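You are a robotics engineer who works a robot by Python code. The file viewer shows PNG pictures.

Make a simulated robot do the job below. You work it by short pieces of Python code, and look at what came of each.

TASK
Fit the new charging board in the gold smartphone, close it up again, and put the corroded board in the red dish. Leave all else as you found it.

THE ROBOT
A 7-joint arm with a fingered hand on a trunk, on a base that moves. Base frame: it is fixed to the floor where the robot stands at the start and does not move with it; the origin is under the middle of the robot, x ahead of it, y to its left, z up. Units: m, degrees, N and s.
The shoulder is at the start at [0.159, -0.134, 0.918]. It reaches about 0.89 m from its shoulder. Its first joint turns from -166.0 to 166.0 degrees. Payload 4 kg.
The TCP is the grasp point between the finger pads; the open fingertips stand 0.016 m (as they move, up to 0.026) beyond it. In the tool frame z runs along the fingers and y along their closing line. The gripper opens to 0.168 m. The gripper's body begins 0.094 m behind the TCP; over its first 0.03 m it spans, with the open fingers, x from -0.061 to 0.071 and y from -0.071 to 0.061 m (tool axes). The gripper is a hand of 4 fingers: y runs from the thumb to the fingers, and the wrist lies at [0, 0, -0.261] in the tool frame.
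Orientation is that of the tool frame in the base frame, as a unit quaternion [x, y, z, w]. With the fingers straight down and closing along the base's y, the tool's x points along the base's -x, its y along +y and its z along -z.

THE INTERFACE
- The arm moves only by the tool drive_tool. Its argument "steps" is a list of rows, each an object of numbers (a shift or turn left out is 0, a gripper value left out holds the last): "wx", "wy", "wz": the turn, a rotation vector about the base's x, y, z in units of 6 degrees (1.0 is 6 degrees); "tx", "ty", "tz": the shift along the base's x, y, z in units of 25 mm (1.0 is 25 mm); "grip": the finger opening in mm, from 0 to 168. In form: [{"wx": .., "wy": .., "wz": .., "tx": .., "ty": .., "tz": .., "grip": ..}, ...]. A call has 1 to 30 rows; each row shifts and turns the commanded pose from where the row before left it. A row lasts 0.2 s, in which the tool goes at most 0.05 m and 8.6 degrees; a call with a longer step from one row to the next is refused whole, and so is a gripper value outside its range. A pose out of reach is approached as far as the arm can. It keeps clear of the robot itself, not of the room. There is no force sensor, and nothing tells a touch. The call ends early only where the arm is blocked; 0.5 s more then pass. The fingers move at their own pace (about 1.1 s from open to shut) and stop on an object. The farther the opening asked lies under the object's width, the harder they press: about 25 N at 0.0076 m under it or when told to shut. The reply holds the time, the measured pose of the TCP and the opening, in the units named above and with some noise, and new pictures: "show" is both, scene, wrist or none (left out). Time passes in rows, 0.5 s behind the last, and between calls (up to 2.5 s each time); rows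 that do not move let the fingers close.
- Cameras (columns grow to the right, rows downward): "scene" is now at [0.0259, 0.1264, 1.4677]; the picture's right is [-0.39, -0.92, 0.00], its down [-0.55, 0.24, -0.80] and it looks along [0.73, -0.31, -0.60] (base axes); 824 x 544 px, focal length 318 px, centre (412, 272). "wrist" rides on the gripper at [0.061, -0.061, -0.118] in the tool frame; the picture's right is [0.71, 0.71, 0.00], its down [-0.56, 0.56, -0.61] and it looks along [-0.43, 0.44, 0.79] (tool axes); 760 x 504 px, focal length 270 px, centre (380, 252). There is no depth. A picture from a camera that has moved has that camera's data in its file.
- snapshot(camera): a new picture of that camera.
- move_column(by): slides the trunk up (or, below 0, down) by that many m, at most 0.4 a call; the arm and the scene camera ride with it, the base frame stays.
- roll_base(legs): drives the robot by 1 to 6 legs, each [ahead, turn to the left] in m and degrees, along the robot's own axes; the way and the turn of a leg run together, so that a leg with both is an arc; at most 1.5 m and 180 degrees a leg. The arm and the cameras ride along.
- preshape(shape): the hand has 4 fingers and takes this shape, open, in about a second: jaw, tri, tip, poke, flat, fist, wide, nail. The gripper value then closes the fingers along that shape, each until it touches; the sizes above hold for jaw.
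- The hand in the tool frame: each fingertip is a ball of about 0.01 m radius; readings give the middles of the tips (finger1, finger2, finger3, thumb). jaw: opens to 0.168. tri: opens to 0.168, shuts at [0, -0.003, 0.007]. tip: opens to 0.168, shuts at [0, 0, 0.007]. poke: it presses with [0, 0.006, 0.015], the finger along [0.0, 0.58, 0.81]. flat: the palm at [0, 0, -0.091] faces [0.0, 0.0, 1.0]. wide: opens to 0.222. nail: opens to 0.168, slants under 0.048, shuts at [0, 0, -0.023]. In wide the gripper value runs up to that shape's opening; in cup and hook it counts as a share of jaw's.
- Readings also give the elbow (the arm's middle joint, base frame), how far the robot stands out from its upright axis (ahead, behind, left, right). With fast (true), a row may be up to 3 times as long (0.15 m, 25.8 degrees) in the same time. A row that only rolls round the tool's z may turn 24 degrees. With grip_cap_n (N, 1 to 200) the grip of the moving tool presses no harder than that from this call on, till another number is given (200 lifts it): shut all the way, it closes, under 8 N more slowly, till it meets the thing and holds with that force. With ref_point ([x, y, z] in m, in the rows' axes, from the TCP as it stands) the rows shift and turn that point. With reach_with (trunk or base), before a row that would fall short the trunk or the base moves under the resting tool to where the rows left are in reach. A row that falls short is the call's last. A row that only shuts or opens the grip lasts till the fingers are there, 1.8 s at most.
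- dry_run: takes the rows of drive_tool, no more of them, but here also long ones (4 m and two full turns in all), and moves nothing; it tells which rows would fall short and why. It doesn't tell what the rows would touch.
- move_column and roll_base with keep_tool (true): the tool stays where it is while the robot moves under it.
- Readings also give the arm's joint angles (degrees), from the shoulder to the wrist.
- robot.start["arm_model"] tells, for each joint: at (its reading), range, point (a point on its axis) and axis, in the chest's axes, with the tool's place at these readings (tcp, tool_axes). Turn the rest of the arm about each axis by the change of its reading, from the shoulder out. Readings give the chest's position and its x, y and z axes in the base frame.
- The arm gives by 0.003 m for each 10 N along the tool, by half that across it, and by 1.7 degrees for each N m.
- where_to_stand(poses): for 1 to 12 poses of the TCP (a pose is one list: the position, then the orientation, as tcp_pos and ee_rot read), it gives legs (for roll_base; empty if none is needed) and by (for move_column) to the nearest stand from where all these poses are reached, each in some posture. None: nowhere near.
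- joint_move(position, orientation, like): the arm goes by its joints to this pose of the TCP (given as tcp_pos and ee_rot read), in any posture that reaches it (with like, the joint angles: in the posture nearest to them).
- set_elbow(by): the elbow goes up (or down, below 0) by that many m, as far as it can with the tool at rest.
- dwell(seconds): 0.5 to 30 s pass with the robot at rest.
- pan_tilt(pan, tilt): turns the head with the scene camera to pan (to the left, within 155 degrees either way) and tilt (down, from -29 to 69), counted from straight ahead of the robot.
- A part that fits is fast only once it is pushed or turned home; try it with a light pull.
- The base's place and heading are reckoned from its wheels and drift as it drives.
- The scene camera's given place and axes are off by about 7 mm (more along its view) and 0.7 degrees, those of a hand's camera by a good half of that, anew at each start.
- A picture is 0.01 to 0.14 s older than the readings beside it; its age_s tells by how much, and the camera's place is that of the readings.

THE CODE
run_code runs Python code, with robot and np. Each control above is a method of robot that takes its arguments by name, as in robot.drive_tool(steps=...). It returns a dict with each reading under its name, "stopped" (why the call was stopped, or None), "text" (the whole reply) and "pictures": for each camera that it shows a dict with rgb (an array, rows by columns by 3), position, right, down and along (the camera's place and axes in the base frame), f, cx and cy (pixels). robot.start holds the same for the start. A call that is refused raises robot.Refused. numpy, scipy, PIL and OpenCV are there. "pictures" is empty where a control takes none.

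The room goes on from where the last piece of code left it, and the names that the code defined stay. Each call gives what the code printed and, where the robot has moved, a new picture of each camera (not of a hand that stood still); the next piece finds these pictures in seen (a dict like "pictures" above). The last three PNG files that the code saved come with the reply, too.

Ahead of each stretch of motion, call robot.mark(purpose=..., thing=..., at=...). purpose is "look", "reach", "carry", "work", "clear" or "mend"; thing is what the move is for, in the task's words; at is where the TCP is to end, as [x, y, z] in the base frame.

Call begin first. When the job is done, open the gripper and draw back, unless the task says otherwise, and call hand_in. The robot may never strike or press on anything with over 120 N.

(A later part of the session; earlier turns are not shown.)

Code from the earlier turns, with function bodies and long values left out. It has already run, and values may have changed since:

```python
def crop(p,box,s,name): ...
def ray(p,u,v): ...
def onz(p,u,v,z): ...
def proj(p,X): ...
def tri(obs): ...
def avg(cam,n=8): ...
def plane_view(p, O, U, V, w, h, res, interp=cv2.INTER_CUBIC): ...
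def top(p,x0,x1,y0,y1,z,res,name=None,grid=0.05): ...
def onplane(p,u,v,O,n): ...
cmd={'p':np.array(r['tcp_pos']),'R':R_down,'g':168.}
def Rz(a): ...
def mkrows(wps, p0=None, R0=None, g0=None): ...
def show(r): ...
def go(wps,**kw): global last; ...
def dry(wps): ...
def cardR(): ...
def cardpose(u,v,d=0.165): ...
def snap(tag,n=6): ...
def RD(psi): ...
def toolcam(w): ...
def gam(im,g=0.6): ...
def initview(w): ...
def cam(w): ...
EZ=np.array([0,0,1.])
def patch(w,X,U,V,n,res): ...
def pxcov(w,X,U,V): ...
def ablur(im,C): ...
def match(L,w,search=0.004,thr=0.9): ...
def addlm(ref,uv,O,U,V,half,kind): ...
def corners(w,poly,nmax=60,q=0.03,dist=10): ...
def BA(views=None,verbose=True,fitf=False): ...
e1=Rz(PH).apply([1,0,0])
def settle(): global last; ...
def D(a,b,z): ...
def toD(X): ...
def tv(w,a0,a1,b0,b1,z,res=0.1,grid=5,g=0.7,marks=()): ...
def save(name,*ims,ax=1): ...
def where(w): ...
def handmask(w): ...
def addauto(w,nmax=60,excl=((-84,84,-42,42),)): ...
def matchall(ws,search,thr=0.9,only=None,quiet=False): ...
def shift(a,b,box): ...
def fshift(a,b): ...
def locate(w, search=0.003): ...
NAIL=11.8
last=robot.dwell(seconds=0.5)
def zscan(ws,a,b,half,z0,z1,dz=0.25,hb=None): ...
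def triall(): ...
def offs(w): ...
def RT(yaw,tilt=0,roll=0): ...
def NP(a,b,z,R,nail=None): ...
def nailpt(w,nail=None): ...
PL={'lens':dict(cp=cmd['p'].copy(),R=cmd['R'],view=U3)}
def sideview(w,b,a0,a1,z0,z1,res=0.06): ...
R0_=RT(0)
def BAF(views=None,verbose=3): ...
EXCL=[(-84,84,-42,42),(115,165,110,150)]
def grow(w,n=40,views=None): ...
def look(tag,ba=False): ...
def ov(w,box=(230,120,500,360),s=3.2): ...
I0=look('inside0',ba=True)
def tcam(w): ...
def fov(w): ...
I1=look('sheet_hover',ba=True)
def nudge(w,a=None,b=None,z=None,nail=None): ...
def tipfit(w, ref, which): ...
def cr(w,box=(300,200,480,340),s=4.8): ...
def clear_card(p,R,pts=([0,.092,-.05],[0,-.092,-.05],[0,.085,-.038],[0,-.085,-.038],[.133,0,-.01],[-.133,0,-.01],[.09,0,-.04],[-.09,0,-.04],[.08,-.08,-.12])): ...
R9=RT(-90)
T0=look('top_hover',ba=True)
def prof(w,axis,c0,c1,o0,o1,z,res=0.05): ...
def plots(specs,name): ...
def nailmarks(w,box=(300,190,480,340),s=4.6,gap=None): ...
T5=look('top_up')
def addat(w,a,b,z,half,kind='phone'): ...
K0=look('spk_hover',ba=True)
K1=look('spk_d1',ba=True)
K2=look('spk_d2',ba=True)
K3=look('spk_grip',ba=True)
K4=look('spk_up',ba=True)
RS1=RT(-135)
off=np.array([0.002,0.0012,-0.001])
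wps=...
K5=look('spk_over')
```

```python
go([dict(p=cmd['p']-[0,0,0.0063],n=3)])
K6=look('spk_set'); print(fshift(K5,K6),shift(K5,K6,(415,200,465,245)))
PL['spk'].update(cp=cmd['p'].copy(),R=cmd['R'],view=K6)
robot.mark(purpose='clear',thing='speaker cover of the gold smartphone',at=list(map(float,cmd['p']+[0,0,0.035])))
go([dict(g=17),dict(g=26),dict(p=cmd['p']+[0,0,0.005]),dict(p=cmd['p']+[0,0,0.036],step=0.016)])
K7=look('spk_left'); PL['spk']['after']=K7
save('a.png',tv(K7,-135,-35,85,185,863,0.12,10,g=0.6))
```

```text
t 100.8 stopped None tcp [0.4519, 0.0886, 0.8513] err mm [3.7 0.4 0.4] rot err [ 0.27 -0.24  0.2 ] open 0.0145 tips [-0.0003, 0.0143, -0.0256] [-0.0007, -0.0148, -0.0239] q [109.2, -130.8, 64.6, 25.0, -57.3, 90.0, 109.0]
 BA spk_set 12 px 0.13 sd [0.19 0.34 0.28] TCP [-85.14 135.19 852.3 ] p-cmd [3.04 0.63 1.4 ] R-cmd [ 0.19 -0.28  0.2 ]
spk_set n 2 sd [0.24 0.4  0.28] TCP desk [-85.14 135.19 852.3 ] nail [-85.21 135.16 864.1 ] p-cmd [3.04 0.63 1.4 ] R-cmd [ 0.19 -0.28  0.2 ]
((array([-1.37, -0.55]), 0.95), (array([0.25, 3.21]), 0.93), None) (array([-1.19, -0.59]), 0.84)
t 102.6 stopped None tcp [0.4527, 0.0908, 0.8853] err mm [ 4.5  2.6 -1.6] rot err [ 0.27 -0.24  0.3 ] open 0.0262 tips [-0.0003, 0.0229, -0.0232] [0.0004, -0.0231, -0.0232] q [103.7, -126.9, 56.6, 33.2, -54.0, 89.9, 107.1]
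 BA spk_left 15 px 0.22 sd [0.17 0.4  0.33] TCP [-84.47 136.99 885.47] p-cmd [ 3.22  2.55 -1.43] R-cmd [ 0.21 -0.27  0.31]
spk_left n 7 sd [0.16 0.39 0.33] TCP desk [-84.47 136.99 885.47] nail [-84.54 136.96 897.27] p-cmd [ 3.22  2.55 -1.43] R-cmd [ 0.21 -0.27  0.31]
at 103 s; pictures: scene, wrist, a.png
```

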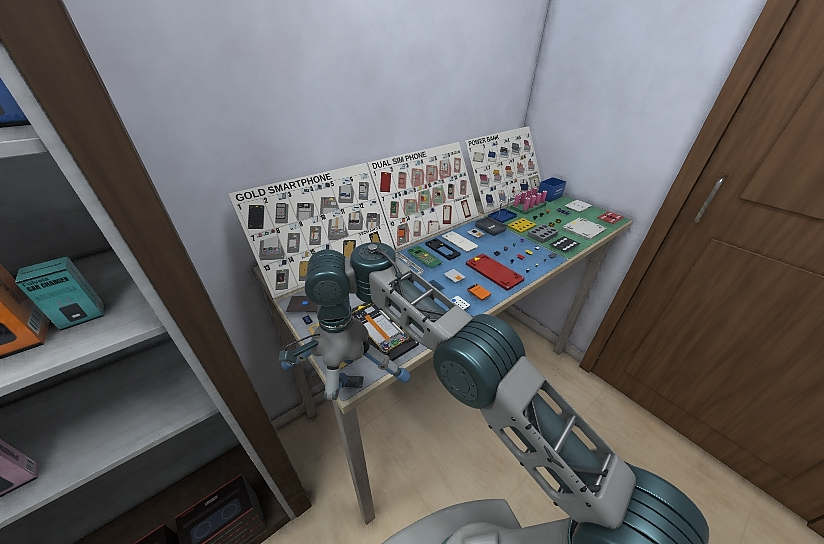

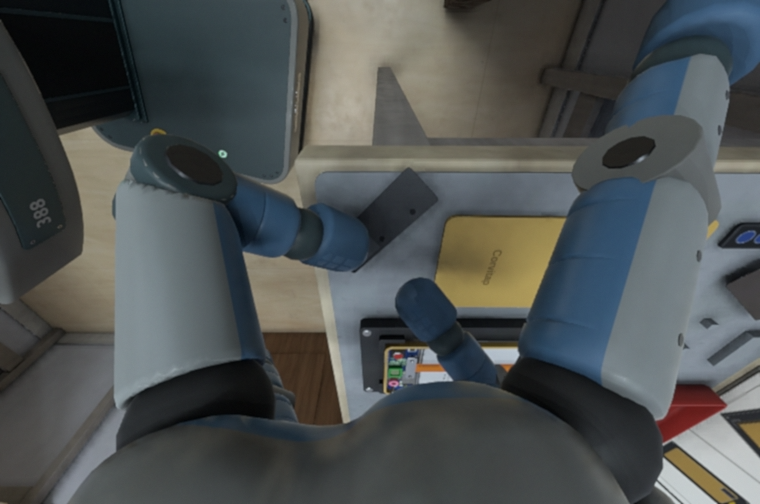

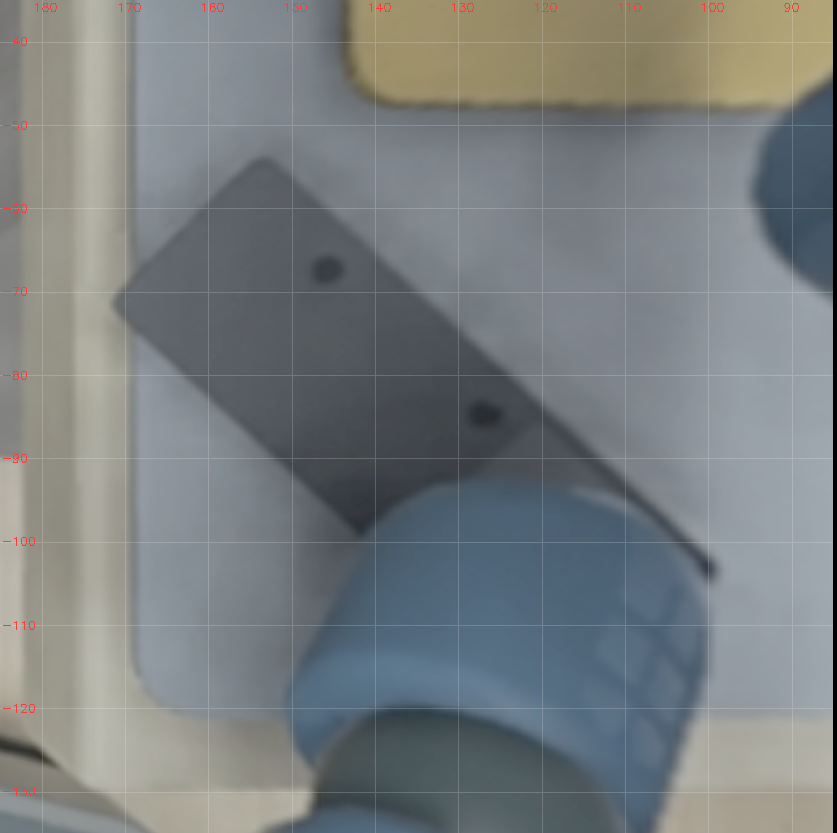

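```python
off=np.array([0.0022,0.0012,-0.001])
robot.mark(purpose='reach',thing='connector bracket of the gold smartphone',at=list(map(float,NP(-60,7,879,R9))))
go([dict(p=NP(-70,70,912,RT(-112))-off,R=RT(-112),g=44),dict(p=NP(-52,-4,903,R9)-off,R=R9,step=0.03)])
G0=look('bay0',ba=True)
save('a.png',tv(G0,-86,-45,-42,42,878,0.06,5,g=0.6))
save('b.png',tv(G0,-86,85,-42,42,879,0.14,5,g=0.6))
```

```text
t 104.3 stopped None tcp [0.5216, -0.0379, 0.89] err mm [ 5.   0.6 -2.2] rot err [0.14 0.18 0.31] open 0.0431 tips [0.0001, 0.0307, -0.0235] [-0.0001, -0.0308, -0.0233] q [90.9, -97.9, 55.8, 34.4, -68.8, 89.7, 60.7]
 BA bay0 44 px 0.12 sd [0.13 0.1  0.2 ] TCP [-50.69  -5.27 890.84] p-cmd [ 3.79  0.31 -1.36] R-cmd [0.26 0.2  0.29]
bay0 n 26 sd [0.08 0.07 0.22] TCP desk [-50.69  -5.27 890.84] nail [-50.67  -5.33 902.64] p-cmd [ 3.79  0.31 -1.36] R-cmd [0.26 0.2  0.29]
at 104 s; pictures: scene, wrist, a.png, b.png
```

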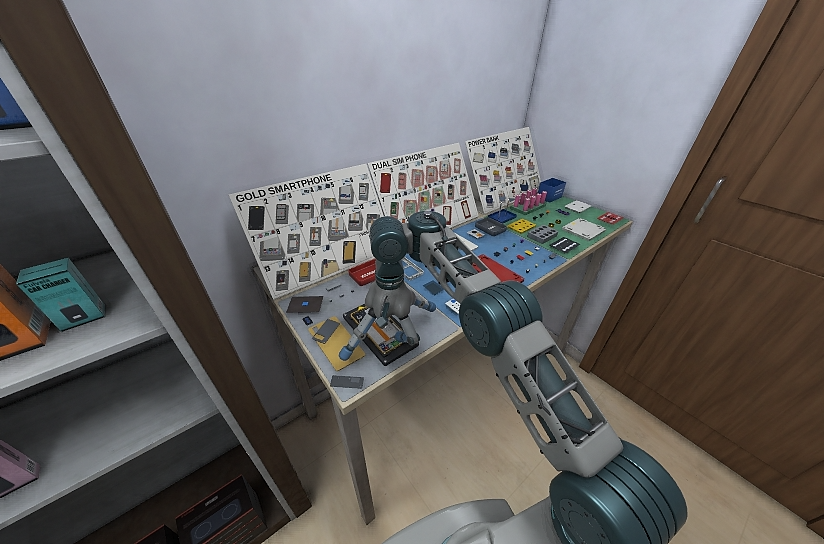

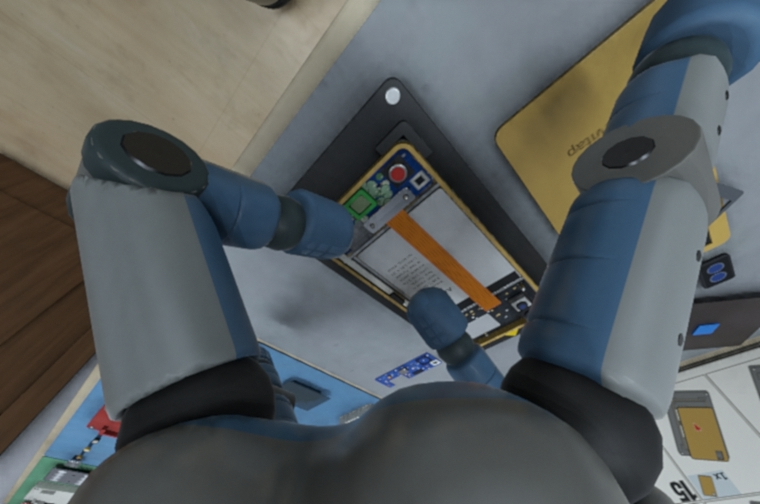

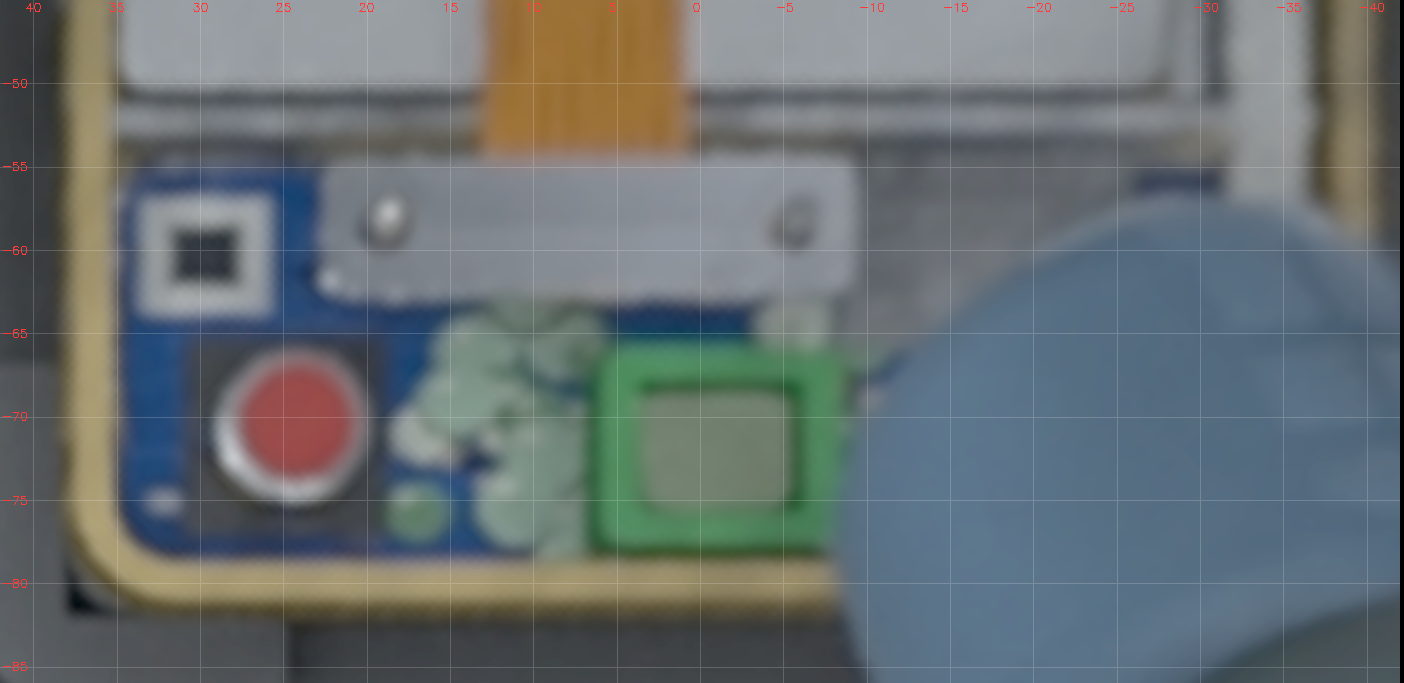

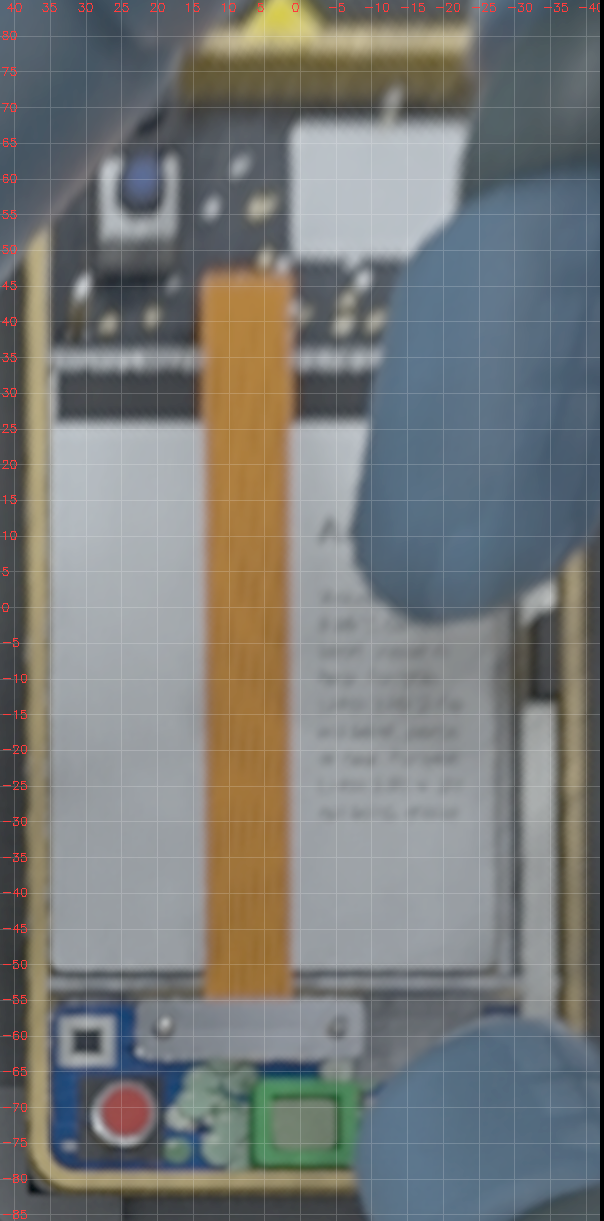

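```python
NT=-19.1
off=np.array([0.0025,0.0008,-0.0014])
go([dict(p=D(-58,4,912)-off,R=RT(-55),step=0.01),dict(p=D(-59.7,7.5,918)-off,R=R0_)])
r=robot.preshape(shape='tip'); cmd['g']=168.
go([dict(g=26),dict(p=NP(-59.7,7.5,892,R0_,NT)-off,n=3)]); print(last['fingertips'])
G1=look('bay1',ba=True); print(nailpt(G1,NT))
save('a.png',tv(G1,-86,-45,-42,42,878,0.06,5,g=0.6),tv(G0,-86,-45,-42,42,878,0.06,5,g=0.6),ax=0)
```

```text
t 107.1 stopped None tcp [0.5083, -0.0283, 0.9186] err mm [ 2.4  0.7 -0.8] rot err [ 0.16 -0.33  0.37] open 0.0435 tips [0.0001, 0.0307, -0.0235] [-0.0001, -0.0308, -0.0233] q [87.3, -95.8, 47.8, 42.0, -69.6, 89.9, -27.1]
t 111.5 stopped None tcp [0.5096, -0.0284, 0.9098] err mm [ 3.7  0.6 -2.7] rot err [ 0.16 -0.33  0.13] open 0.0252 tips [0.0001, 0.0218, 0.0067] [0.0005, -0.0218, 0.0069] q [89.0, -97.3, 49.9, 39.9, -70.3, 89.9, -26.3]
[[0.1248, 0.0003, -0.0128], [0.0001, 0.0218, 0.0067], [-0.1246, 0.0005, -0.0124], [0.0005, -0.0218, 0.0069]]
 BA bay1 59 px 0.13 sd [0.11 0.13 0.15] TCP [-59.38   6.2  911.72] p-cmd [ 3.15 -0.38 -0.78] R-cmd [ 0.14 -0.18  0.12]
bay1 n 34 sd [0.09 0.13 0.16] TCP desk [-59.38   6.2  911.72] nail [-59.42   6.18 923.52] p-cmd [ 3.15 -0.38 -0.78] R-cmd [ 0.14 -0.18  0.12]
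[-59.3068   6.2271 892.6182]
at 112 s; pictures: scene, wrist, a.png
```

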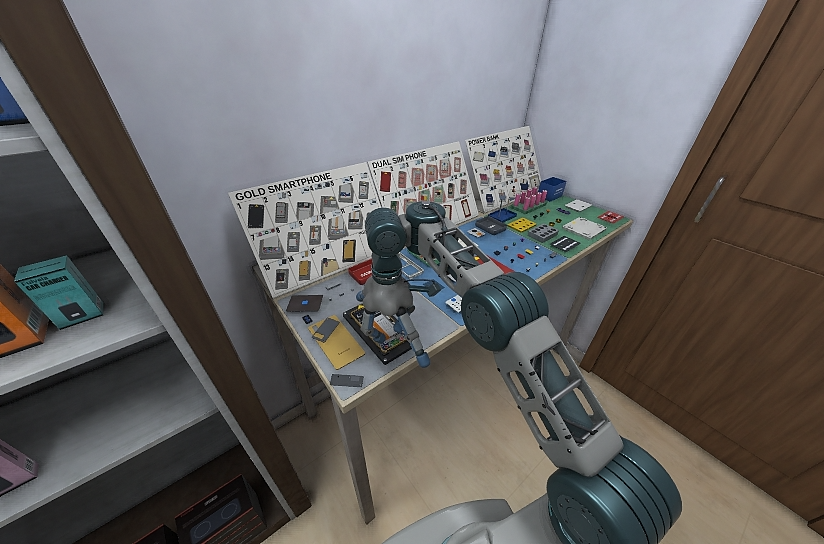

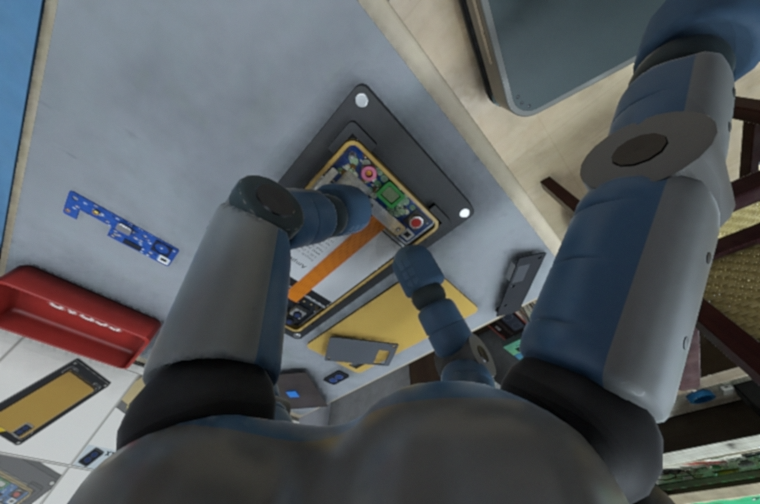

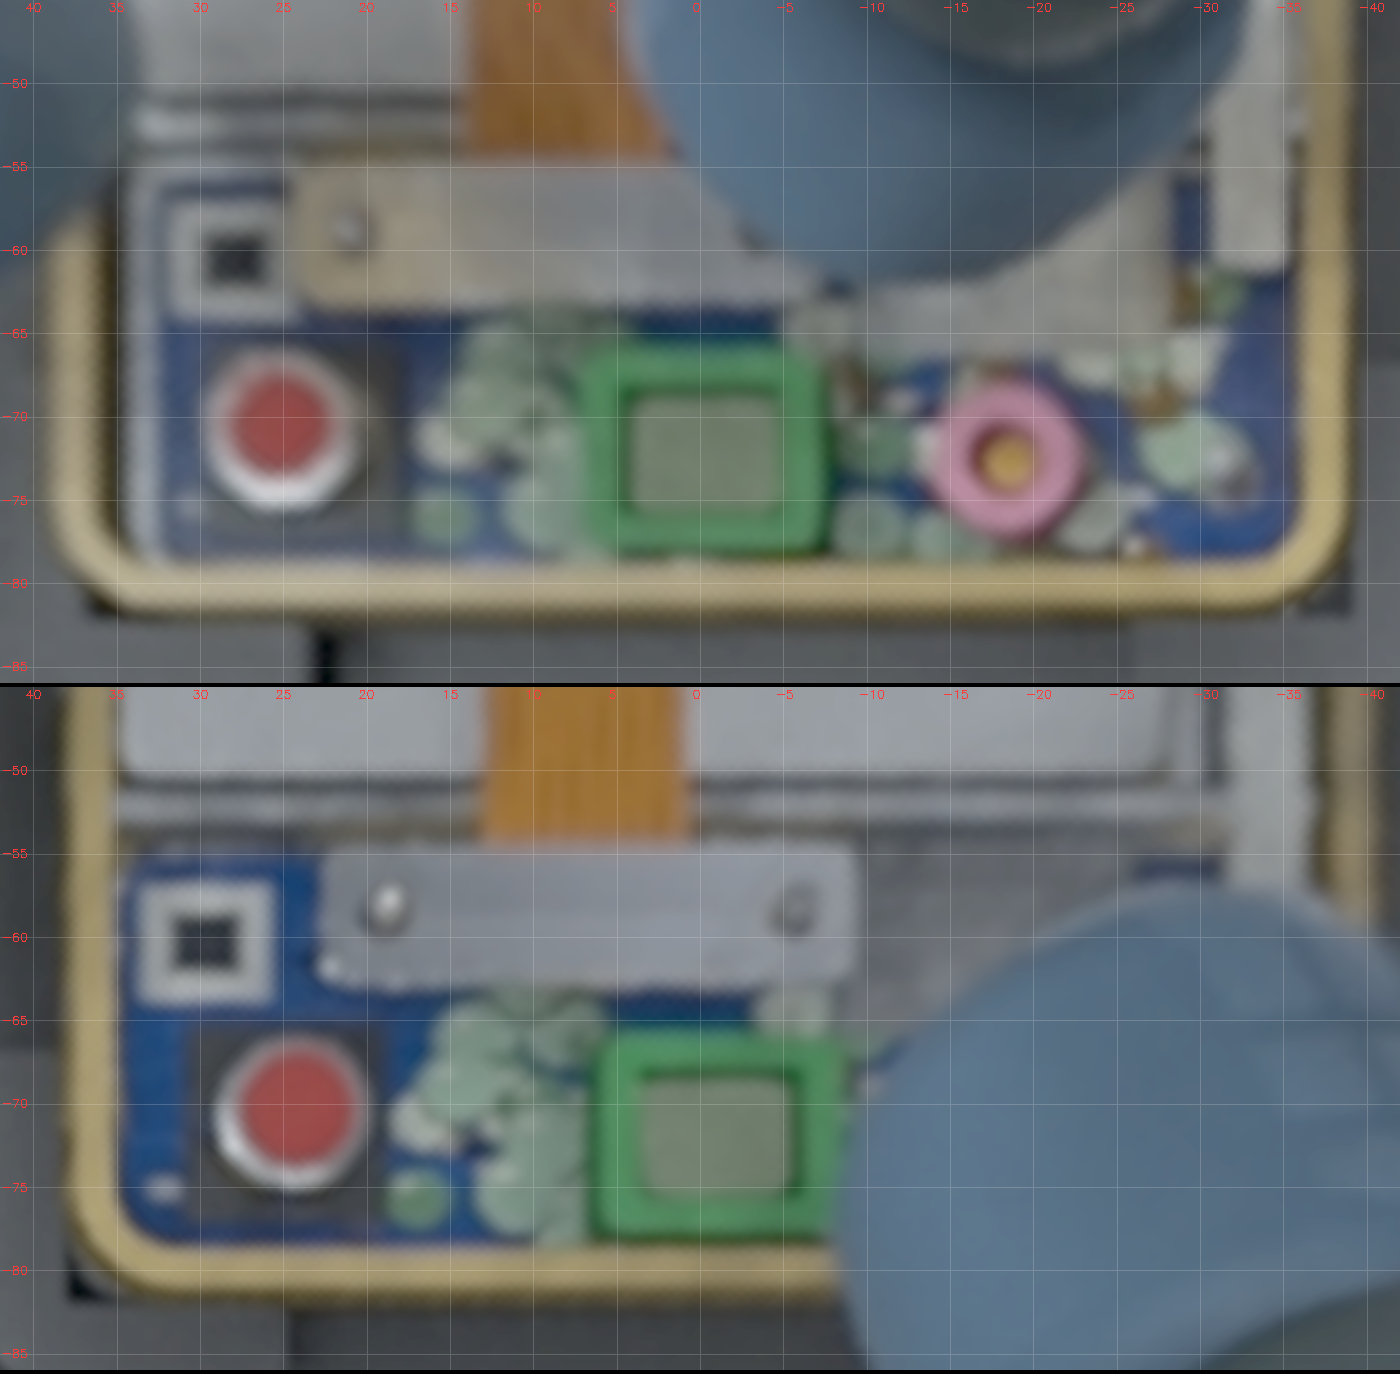

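```python
for nm,args in dict(qr=(-60.5,29.5,3),motor=(-71,25,3.5),usb=(-72.3,-0.5,5),corr=(-73,13,4),pin=(-59.5,20,2.2),dot=(-75.5,31.5,2),wall=(-80,36,3),flex=(-48,13.3,3),rib=(-52,22,3)).items():
    print(nm,zscan([G0,G1],*args,872,884))
print('mic',zscan([G1,K7],-72.5,-18.5,5,872,884))
def edgez(axis,c,o0,o1,ws,z=880,half=2.0,ch=None):
    out=[]
    for w in ws:
        cs,im,sl=prof(w,axis,c-half,c+half,o0,o1,z); g=np.linalg.norm(np.gradient(im,axis=0),axis=1); k=int(g[5:-5].argmax())+5
        out.append((round(float(sl),2),round(float(cs[k]),2)))
    return out
print('bracket left',edgez('b',23.5,-62,-56,[G0,G1],880.5),'near',edgez('a',-63.7,14,20,[G0,G1],880.5),'far',edgez('a',-55.7,3,11,[G0,G1],880.5),'right',edgez('b',-8,-62,-56,[G0],880.5))
print('flex l',edgez('b',13.4,-45,-30,[G0,G1,K0,T0,T5],879.7),'r',edgez('b',1.5,-45,-20,[G0,K0,T0,T5],879.7))
save('a.png',tv(G1,-90,90,-45,45,879.5,0.14,5,g=0.6),tv(T5,-90,90,-45,45,879.5,0.14,5,g=0.6))
save('b.png',tv(G1,-130,-40,85,185,864,0.12,10,g=0.6))
```

```text
qr (np.float64(875.46), np.float64(0.92))
motor (np.float64(878.98), np.float64(0.74))
usb (np.float64(874.22), np.float64(0.74))
corr (np.float64(875.76), np.float64(0.93))
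pin (np.float64(872.95), np.float64(0.83))
dot (np.float64(875.83), np.float64(0.83))
wall (np.float64(879.83), np.float64(0.93))
flex (np.float64(879.0), np.float64(0.92))
rib (np.float64(880.08), np.float64(0.96))
mic (np.float64(879.58), np.float64(0.64))
bracket left [(-0.23, 23.3), (0.54, 23.1)] near [(0.38, -63.95), (0.38, -64.35)] far [(0.44, -55.4), (0.43, -55.65)] right [(-0.49, -8.1)]
flex l [(-0.31, 13.5), (0.47, 13.2), (-0.38, 13.5), (-0.36, 13.5), (-0.36, 13.5)] r [(-0.41, 1.75), (-0.48, 1.75), (-0.45, 1.55), (-0.45, 1.45)]
at 112 s; pictures: a.png, b.png
```

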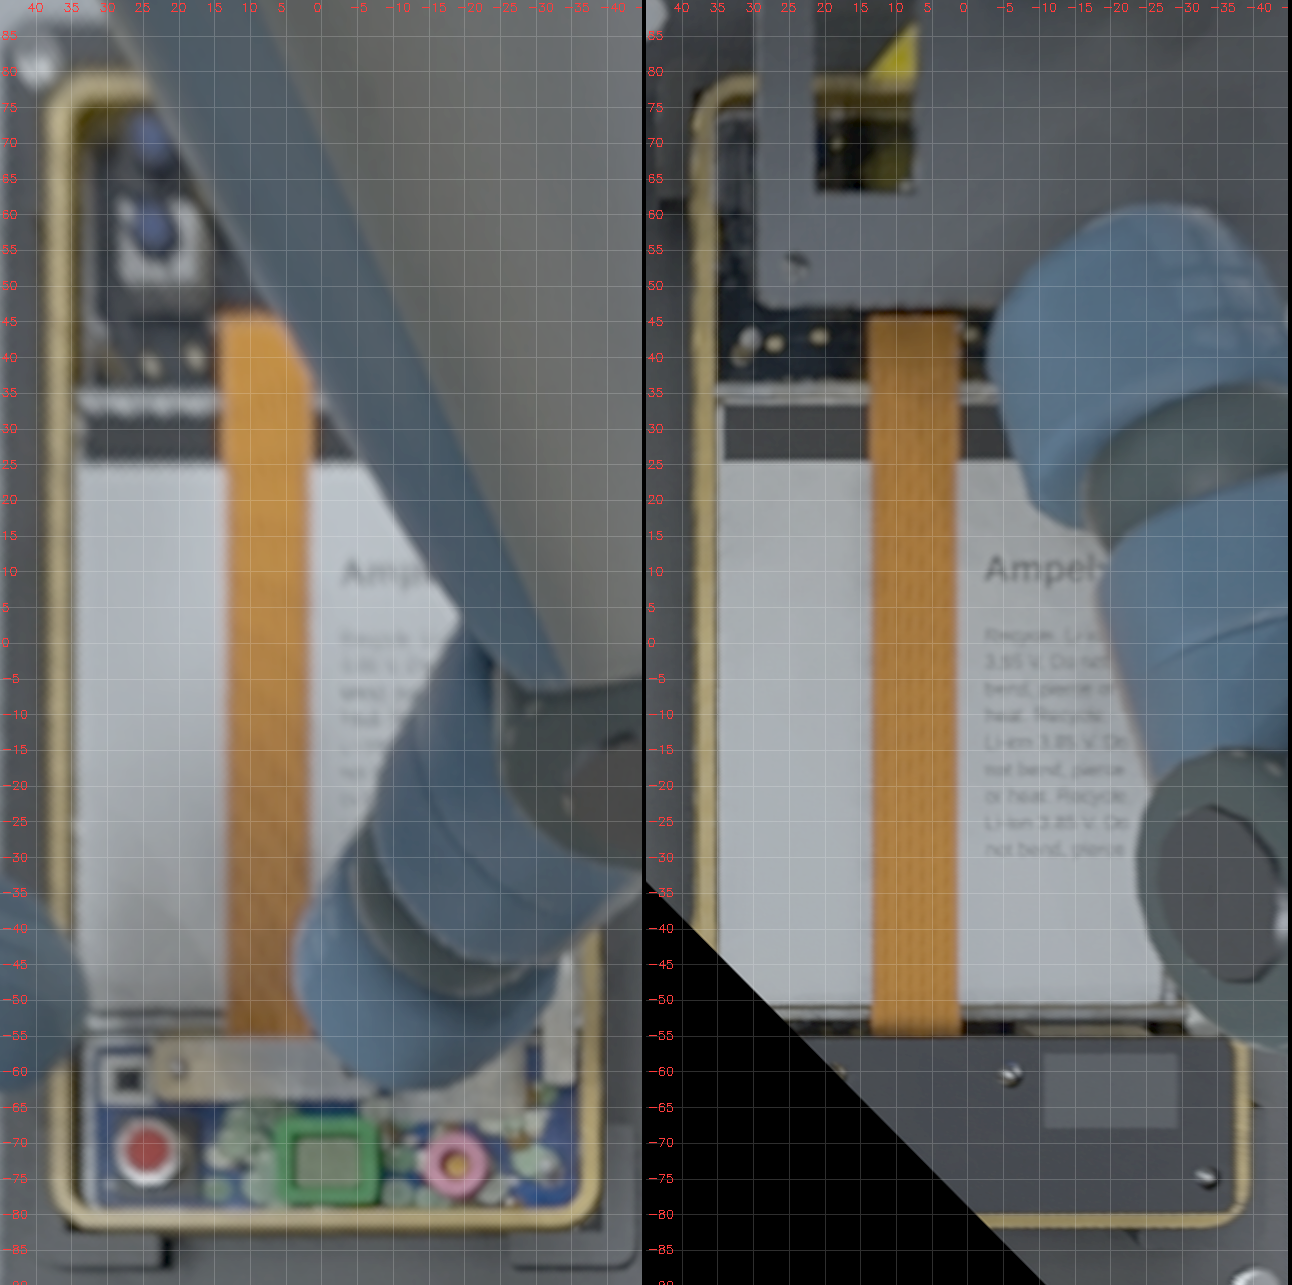

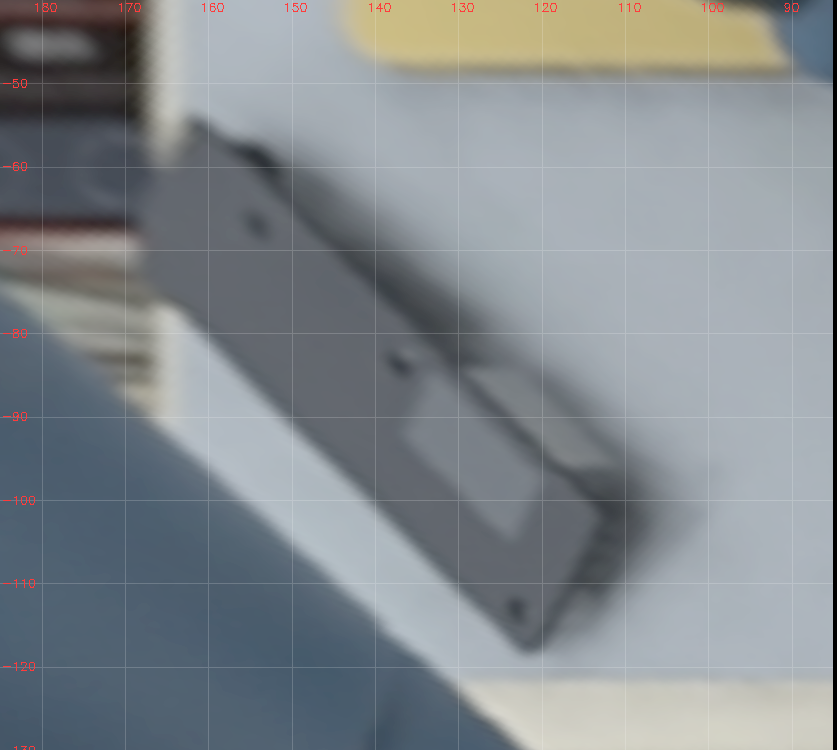

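```python
def look(tag,ba=False,nail=None):
    settle(); w=snap(tag); initview(w); locate(w); w['shape']=last['shape']
    if nail is None: nail=NT if last['shape']=='tip' else NAIL
    if ba or w['nl']<14: grow(w,25); BAF(verbose=0)
    e=(w['R']*w['cR'].inv()).as_rotvec(degrees=True)
    print(tag,'n',w['nl'],len(w['obs']),'sd',np.round(w['sd'],2),'nail',np.round(nailpt(w,nail),2),'p-cmd',np.round((w['p']-w['cp'])*1e3,2),'R-cmd',np.round(e,2))
    return w
go([dict(p=nudge(G1,-59.7,7.55,883,NT),g=21,step=0.005)])
G2=look('brk_d1')
go([dict(p=nudge(G2,-59.7,7.55,879.4,NT),n=3)])
G3=look('brk_d2')
def tshift(a,b): return shift(a,b,(305,182,372,240)),shift(a,b,(388,243,447,312))
print(tshift(G2,G3))
save('a.png',cr(G2,(310,150,470,300),5),cr(G3,(310,150,470,300),5))
```

```text
t 112.4 stopped None tcp [0.5097, -0.0263, 0.9022] err mm [ 4.5  1.5 -0.7] rot err [ 0.14 -0.21  0.13] open 0.0222 tips [0.0001, 0.0129, 0.0035] [-0.0003, -0.0159, 0.0038] q [91.7, -100.3, 51.6, 38.3, -67.1, 89.9, -29.2]
brk_d1 n 31 56 sd [0.08 0.09 0.12] nail [-59.66   8.42 883.2 ] p-cmd [ 2.99  0.47 -0.58] R-cmd [ 0.15 -0.08  0.13]
t 113.3 stopped None tcp [0.5087, -0.0277, 0.8972] err mm [ 3.3  0.9 -1.9] rot err [ 0.13 -0.1   0.02] open 0.021 tips [-0.0001, 0.0197, 0.0072] [-0.0002, -0.0194, 0.0073] q [92.4, -100.9, 52.5, 37.4, -67.6, 89.9, -28.9]
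brk_d2 n 29 50 sd [0.08 0.09 0.13] nail [-60.13   7.72 879.54] p-cmd [ 2.56  0.54 -0.44] R-cmd [0.1  0.01 0.1 ]
((array([-0.72,  3.5 ]), 0.34), (array([4.46, 1.41]), 0.88))
at 113 s; pictures: scene, wrist, t.png, a.png
```

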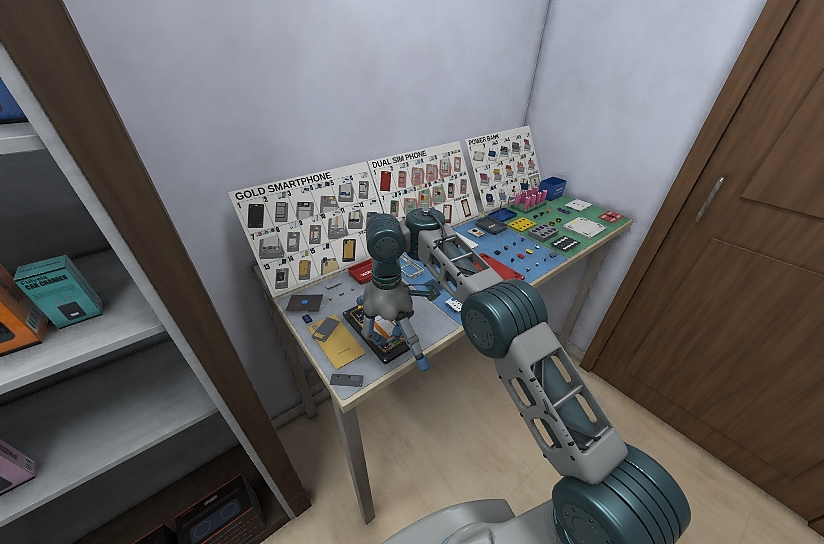

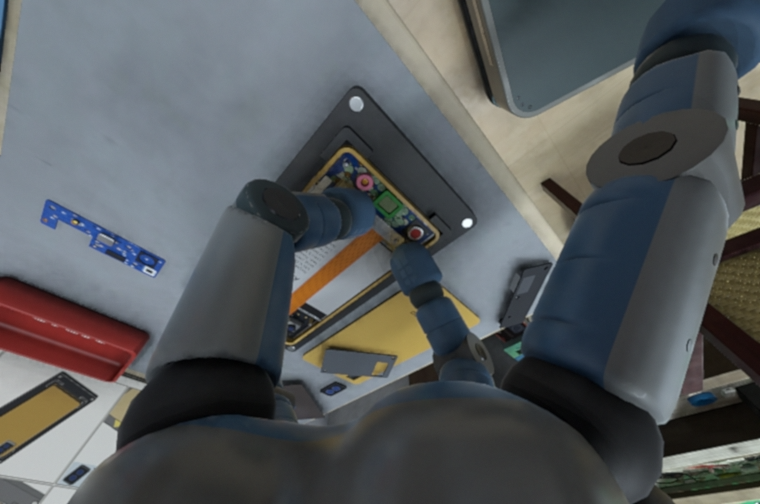

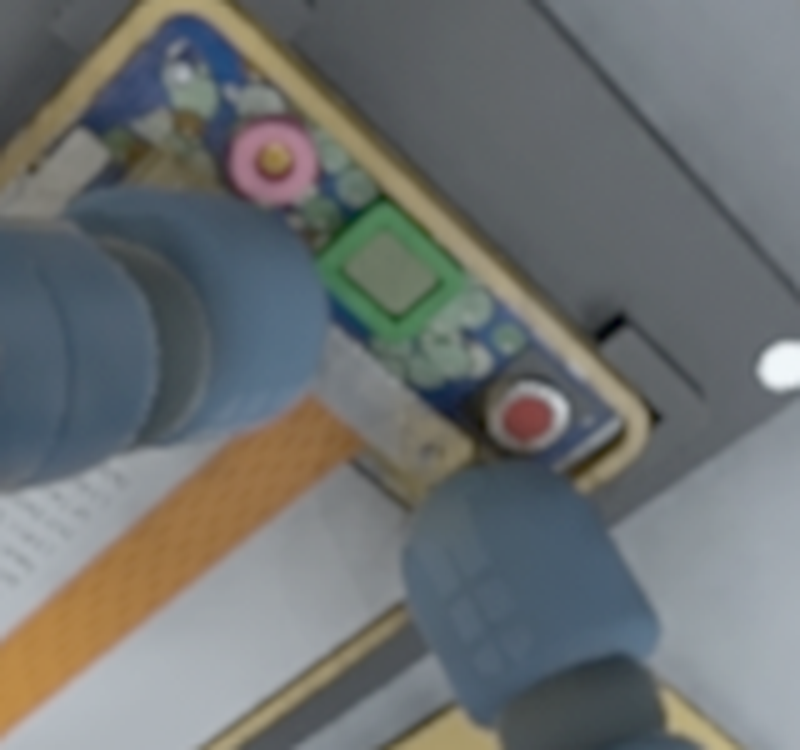

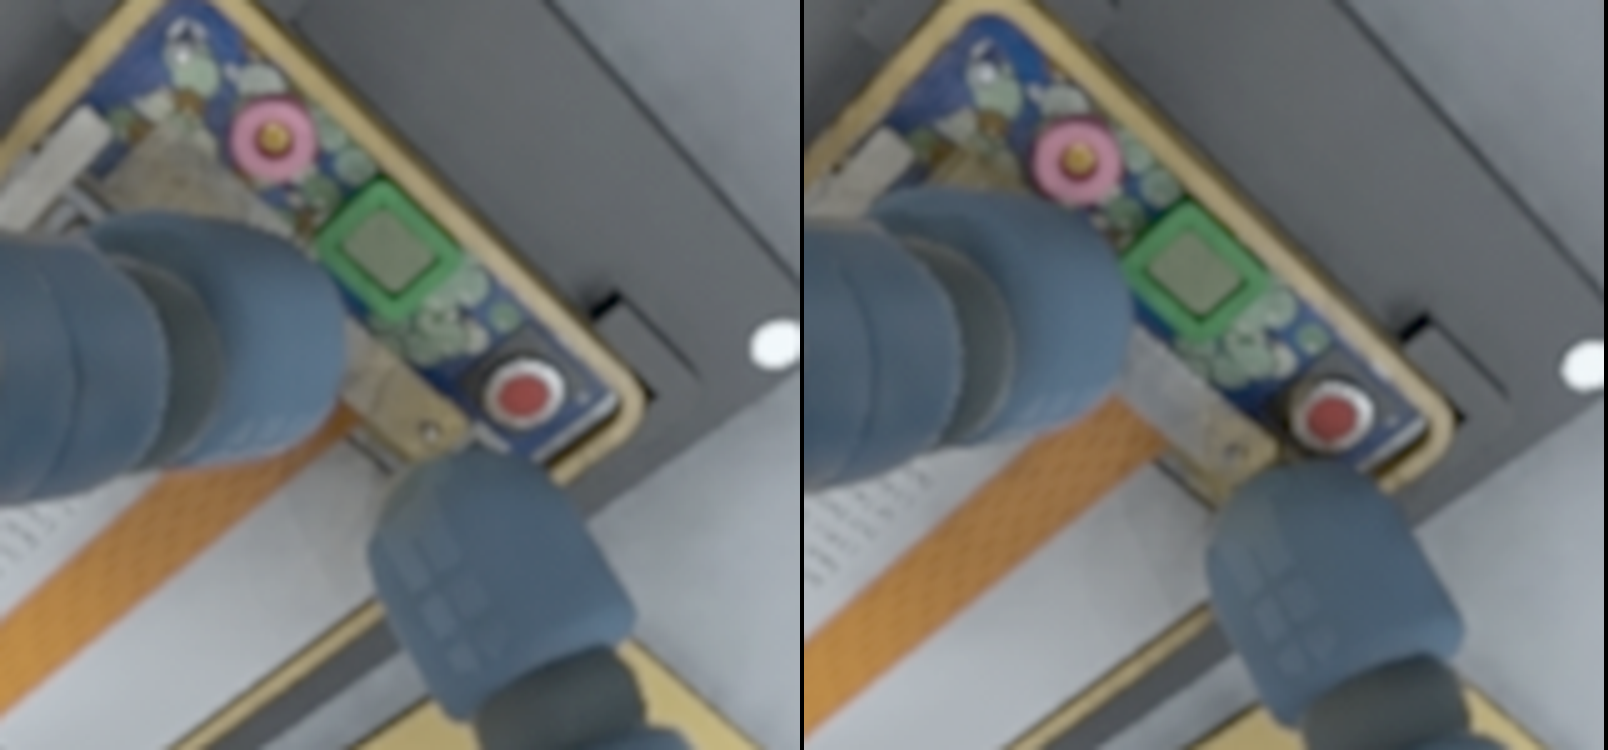

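```python
import inspect
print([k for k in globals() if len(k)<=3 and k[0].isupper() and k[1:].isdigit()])
w=G3
save('a.png',gam(w['rgb']),)
save('b.png',cr(w,(280,170,480,340),5))
save('c.png',tv(G0,-90,-40,-45,45,879.5,res=0.1),tv(G1,-90,-40,-45,45,879.5,res=0.1),ax=0)
```

```text
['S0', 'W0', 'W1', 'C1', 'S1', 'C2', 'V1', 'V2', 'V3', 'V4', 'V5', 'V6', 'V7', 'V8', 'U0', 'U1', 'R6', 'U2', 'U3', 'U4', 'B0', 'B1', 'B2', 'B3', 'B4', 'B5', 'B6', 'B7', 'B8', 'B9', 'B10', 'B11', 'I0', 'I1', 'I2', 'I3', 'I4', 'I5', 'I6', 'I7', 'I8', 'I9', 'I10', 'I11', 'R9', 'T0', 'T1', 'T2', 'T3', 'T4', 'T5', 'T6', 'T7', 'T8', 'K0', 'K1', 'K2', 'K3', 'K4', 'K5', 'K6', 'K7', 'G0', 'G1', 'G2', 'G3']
at 113 s; pictures: t.png, b.png, c.png
```

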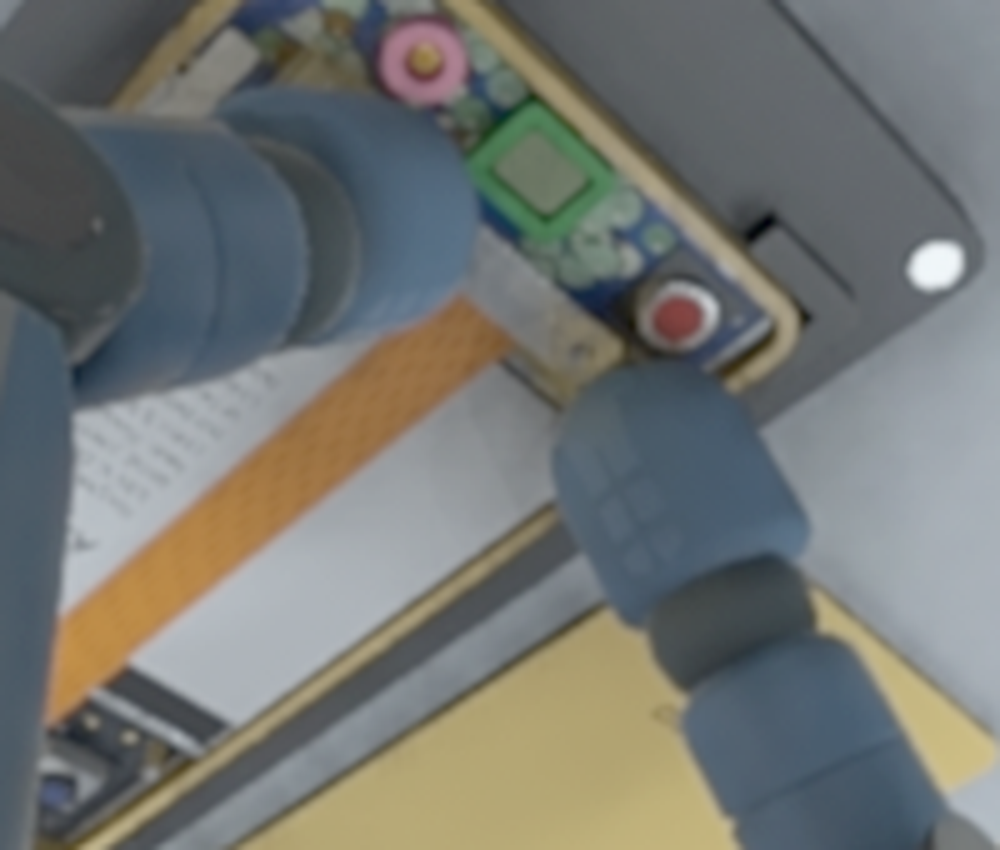

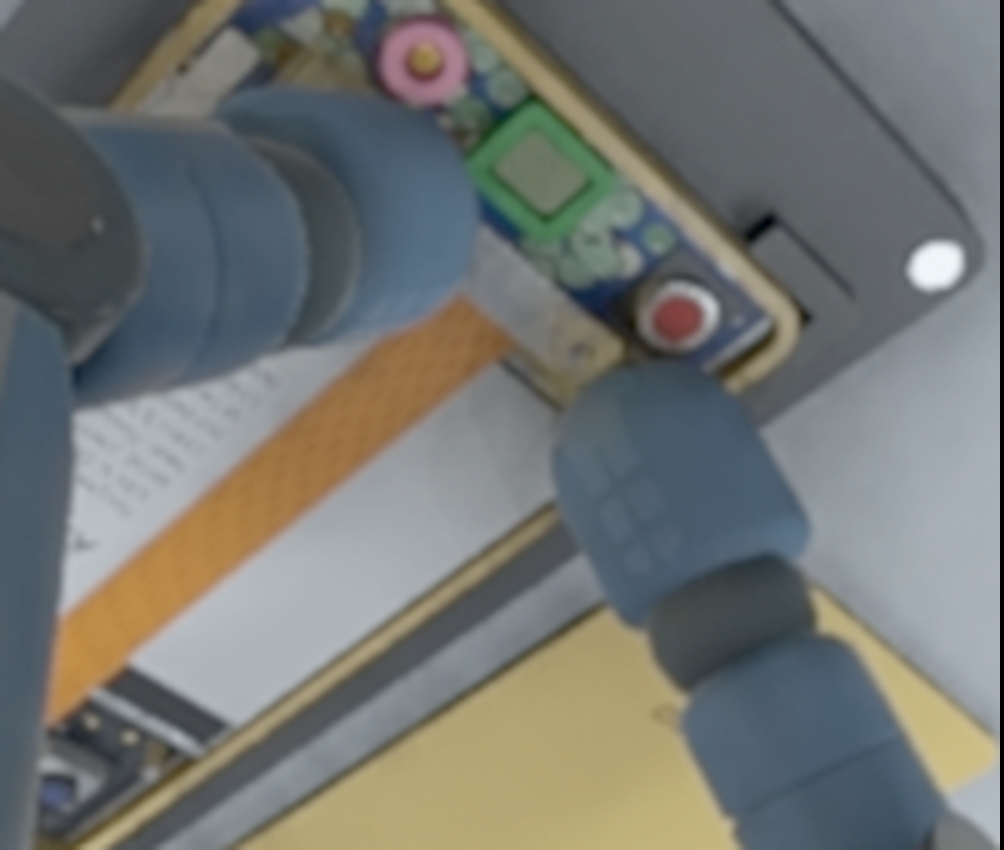

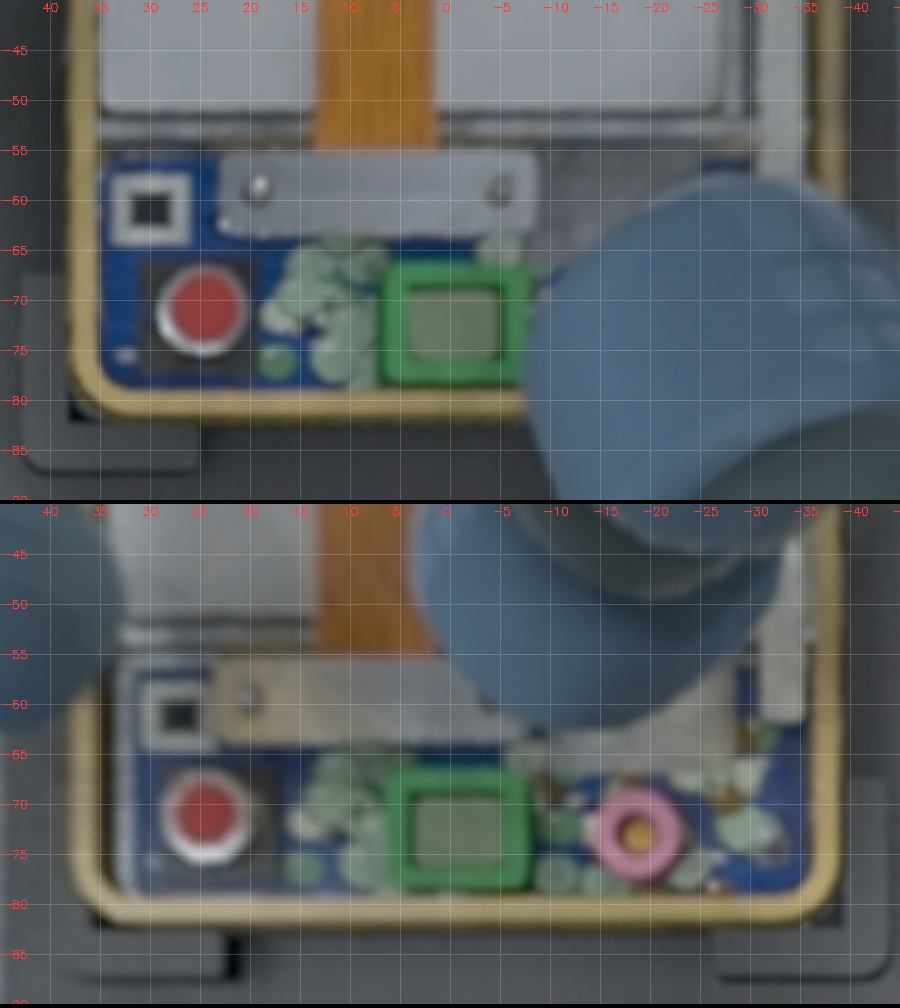

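```python
robot.mark(purpose='reach',thing='bracket',at=list(cmd['p']))
r=go([dict(g=13,n=1),dict(n=5)])
G4=look('G4'); print(tshift(G3,G4)); print(last['opening'],last['fingertips'])
save('a.png',cr(G3,(320,190,450,300),4.2),cr(G4,(320,190,450,300),4.2))
```

```text
t 115.3 stopped None tcp [0.5088, -0.0274, 0.897] err mm [ 3.4  1.2 -2.1] rot err [ 0.13 -0.1   0.02] open 0.0136 tips [0.0001, 0.0165, 0.0057] [-0.0004, -0.0168, 0.0069] q [92.4, -100.9, 52.6, 37.4, -67.6, 89.9, -28.9]
G4 n 29 50 sd [0.08 0.09 0.14] nail [-60.17   7.73 879.16] p-cmd [ 2.51  0.54 -0.82] R-cmd [ 0.11 -0.    0.11]
((array([0.11, 0.38]), 0.6), (array([-1.15,  0.62]), 0.53))
0.0136 [[0.1241, 0.0001, -0.0138], [0.0001, 0.0165, 0.0057], [-0.1235, 0.0008, -0.014], [-0.0004, -0.0168, 0.0069]]
at 115 s; pictures: scene, wrist, t.png, a.png
```

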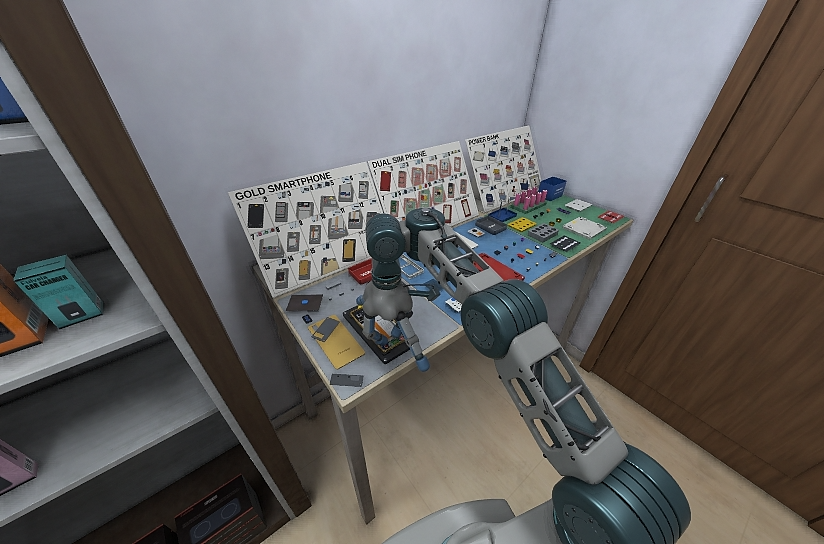

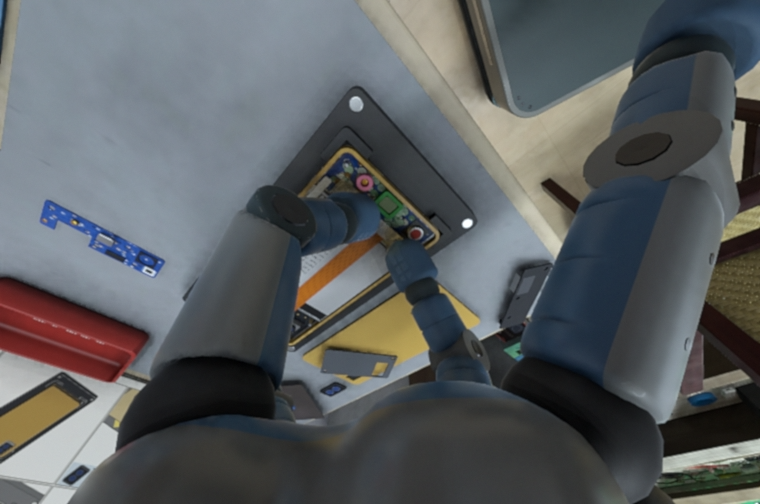

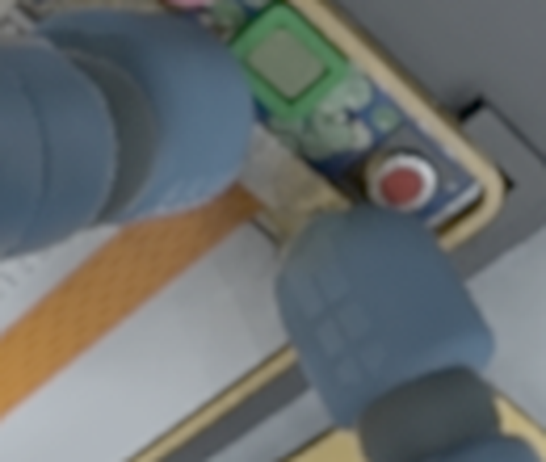

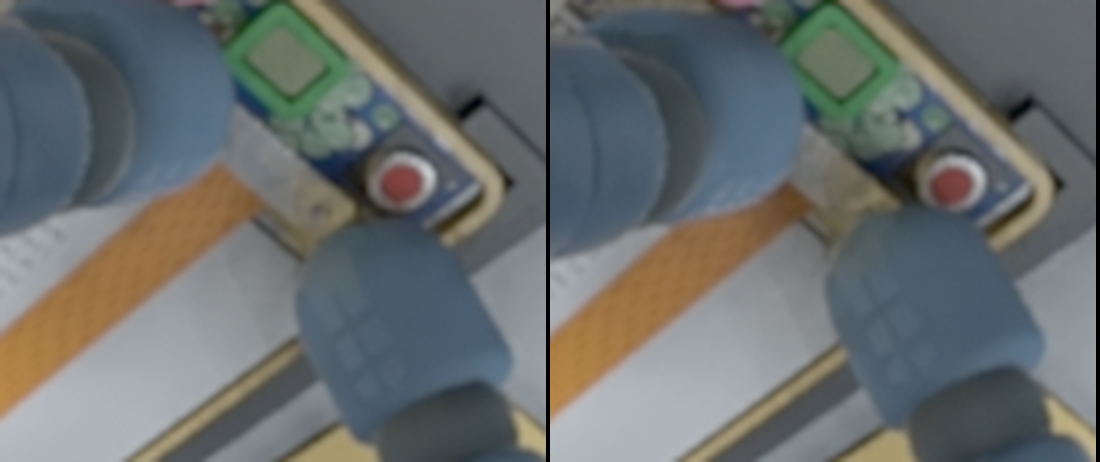

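```python
p0=cmd['p'].copy()
robot.mark(purpose='work',thing='bracket',at=list(p0+EZ*0.008))
r=go([dict(p=p0+EZ*0.008,step=0.002)])
G5=look('G5'); print(tshift(G4,G5)); print(last['opening'],last['fingertips'])
save('a.png',cr(G4,(320,190,450,300),4.2),cr(G5,(320,190,450,300),4.2))
```

```text
t 116.4 stopped None tcp [0.5076, -0.0266, 0.9044] err mm [ 2.2  2.  -2.7] rot err [ 0.13 -0.1   0.15] open 0.0136 tips [0.0001, 0.0165, 0.0057] [-0.0004, -0.0168, 0.0069] q [91.0, -99.6, 50.5, 39.4, -67.0, 89.9, -29.4]
G5 n 34 62 sd [0.07 0.09 0.12] nail [-60.2    8.02 886.98] p-cmd [ 2.4   0.8  -0.99] R-cmd [ 0.14 -0.04  0.18]
((array([-1.07, -0.07]), 0.39), (array([0.05, 0.05]), 0.59))
0.0136 [[0.1241, 0.0001, -0.0138], [0.0001, 0.0165, 0.0057], [-0.1235, 0.0008, -0.014], [-0.0004, -0.0168, 0.0069]]
at 116 s; pictures: scene, wrist, t.png, a.png
```

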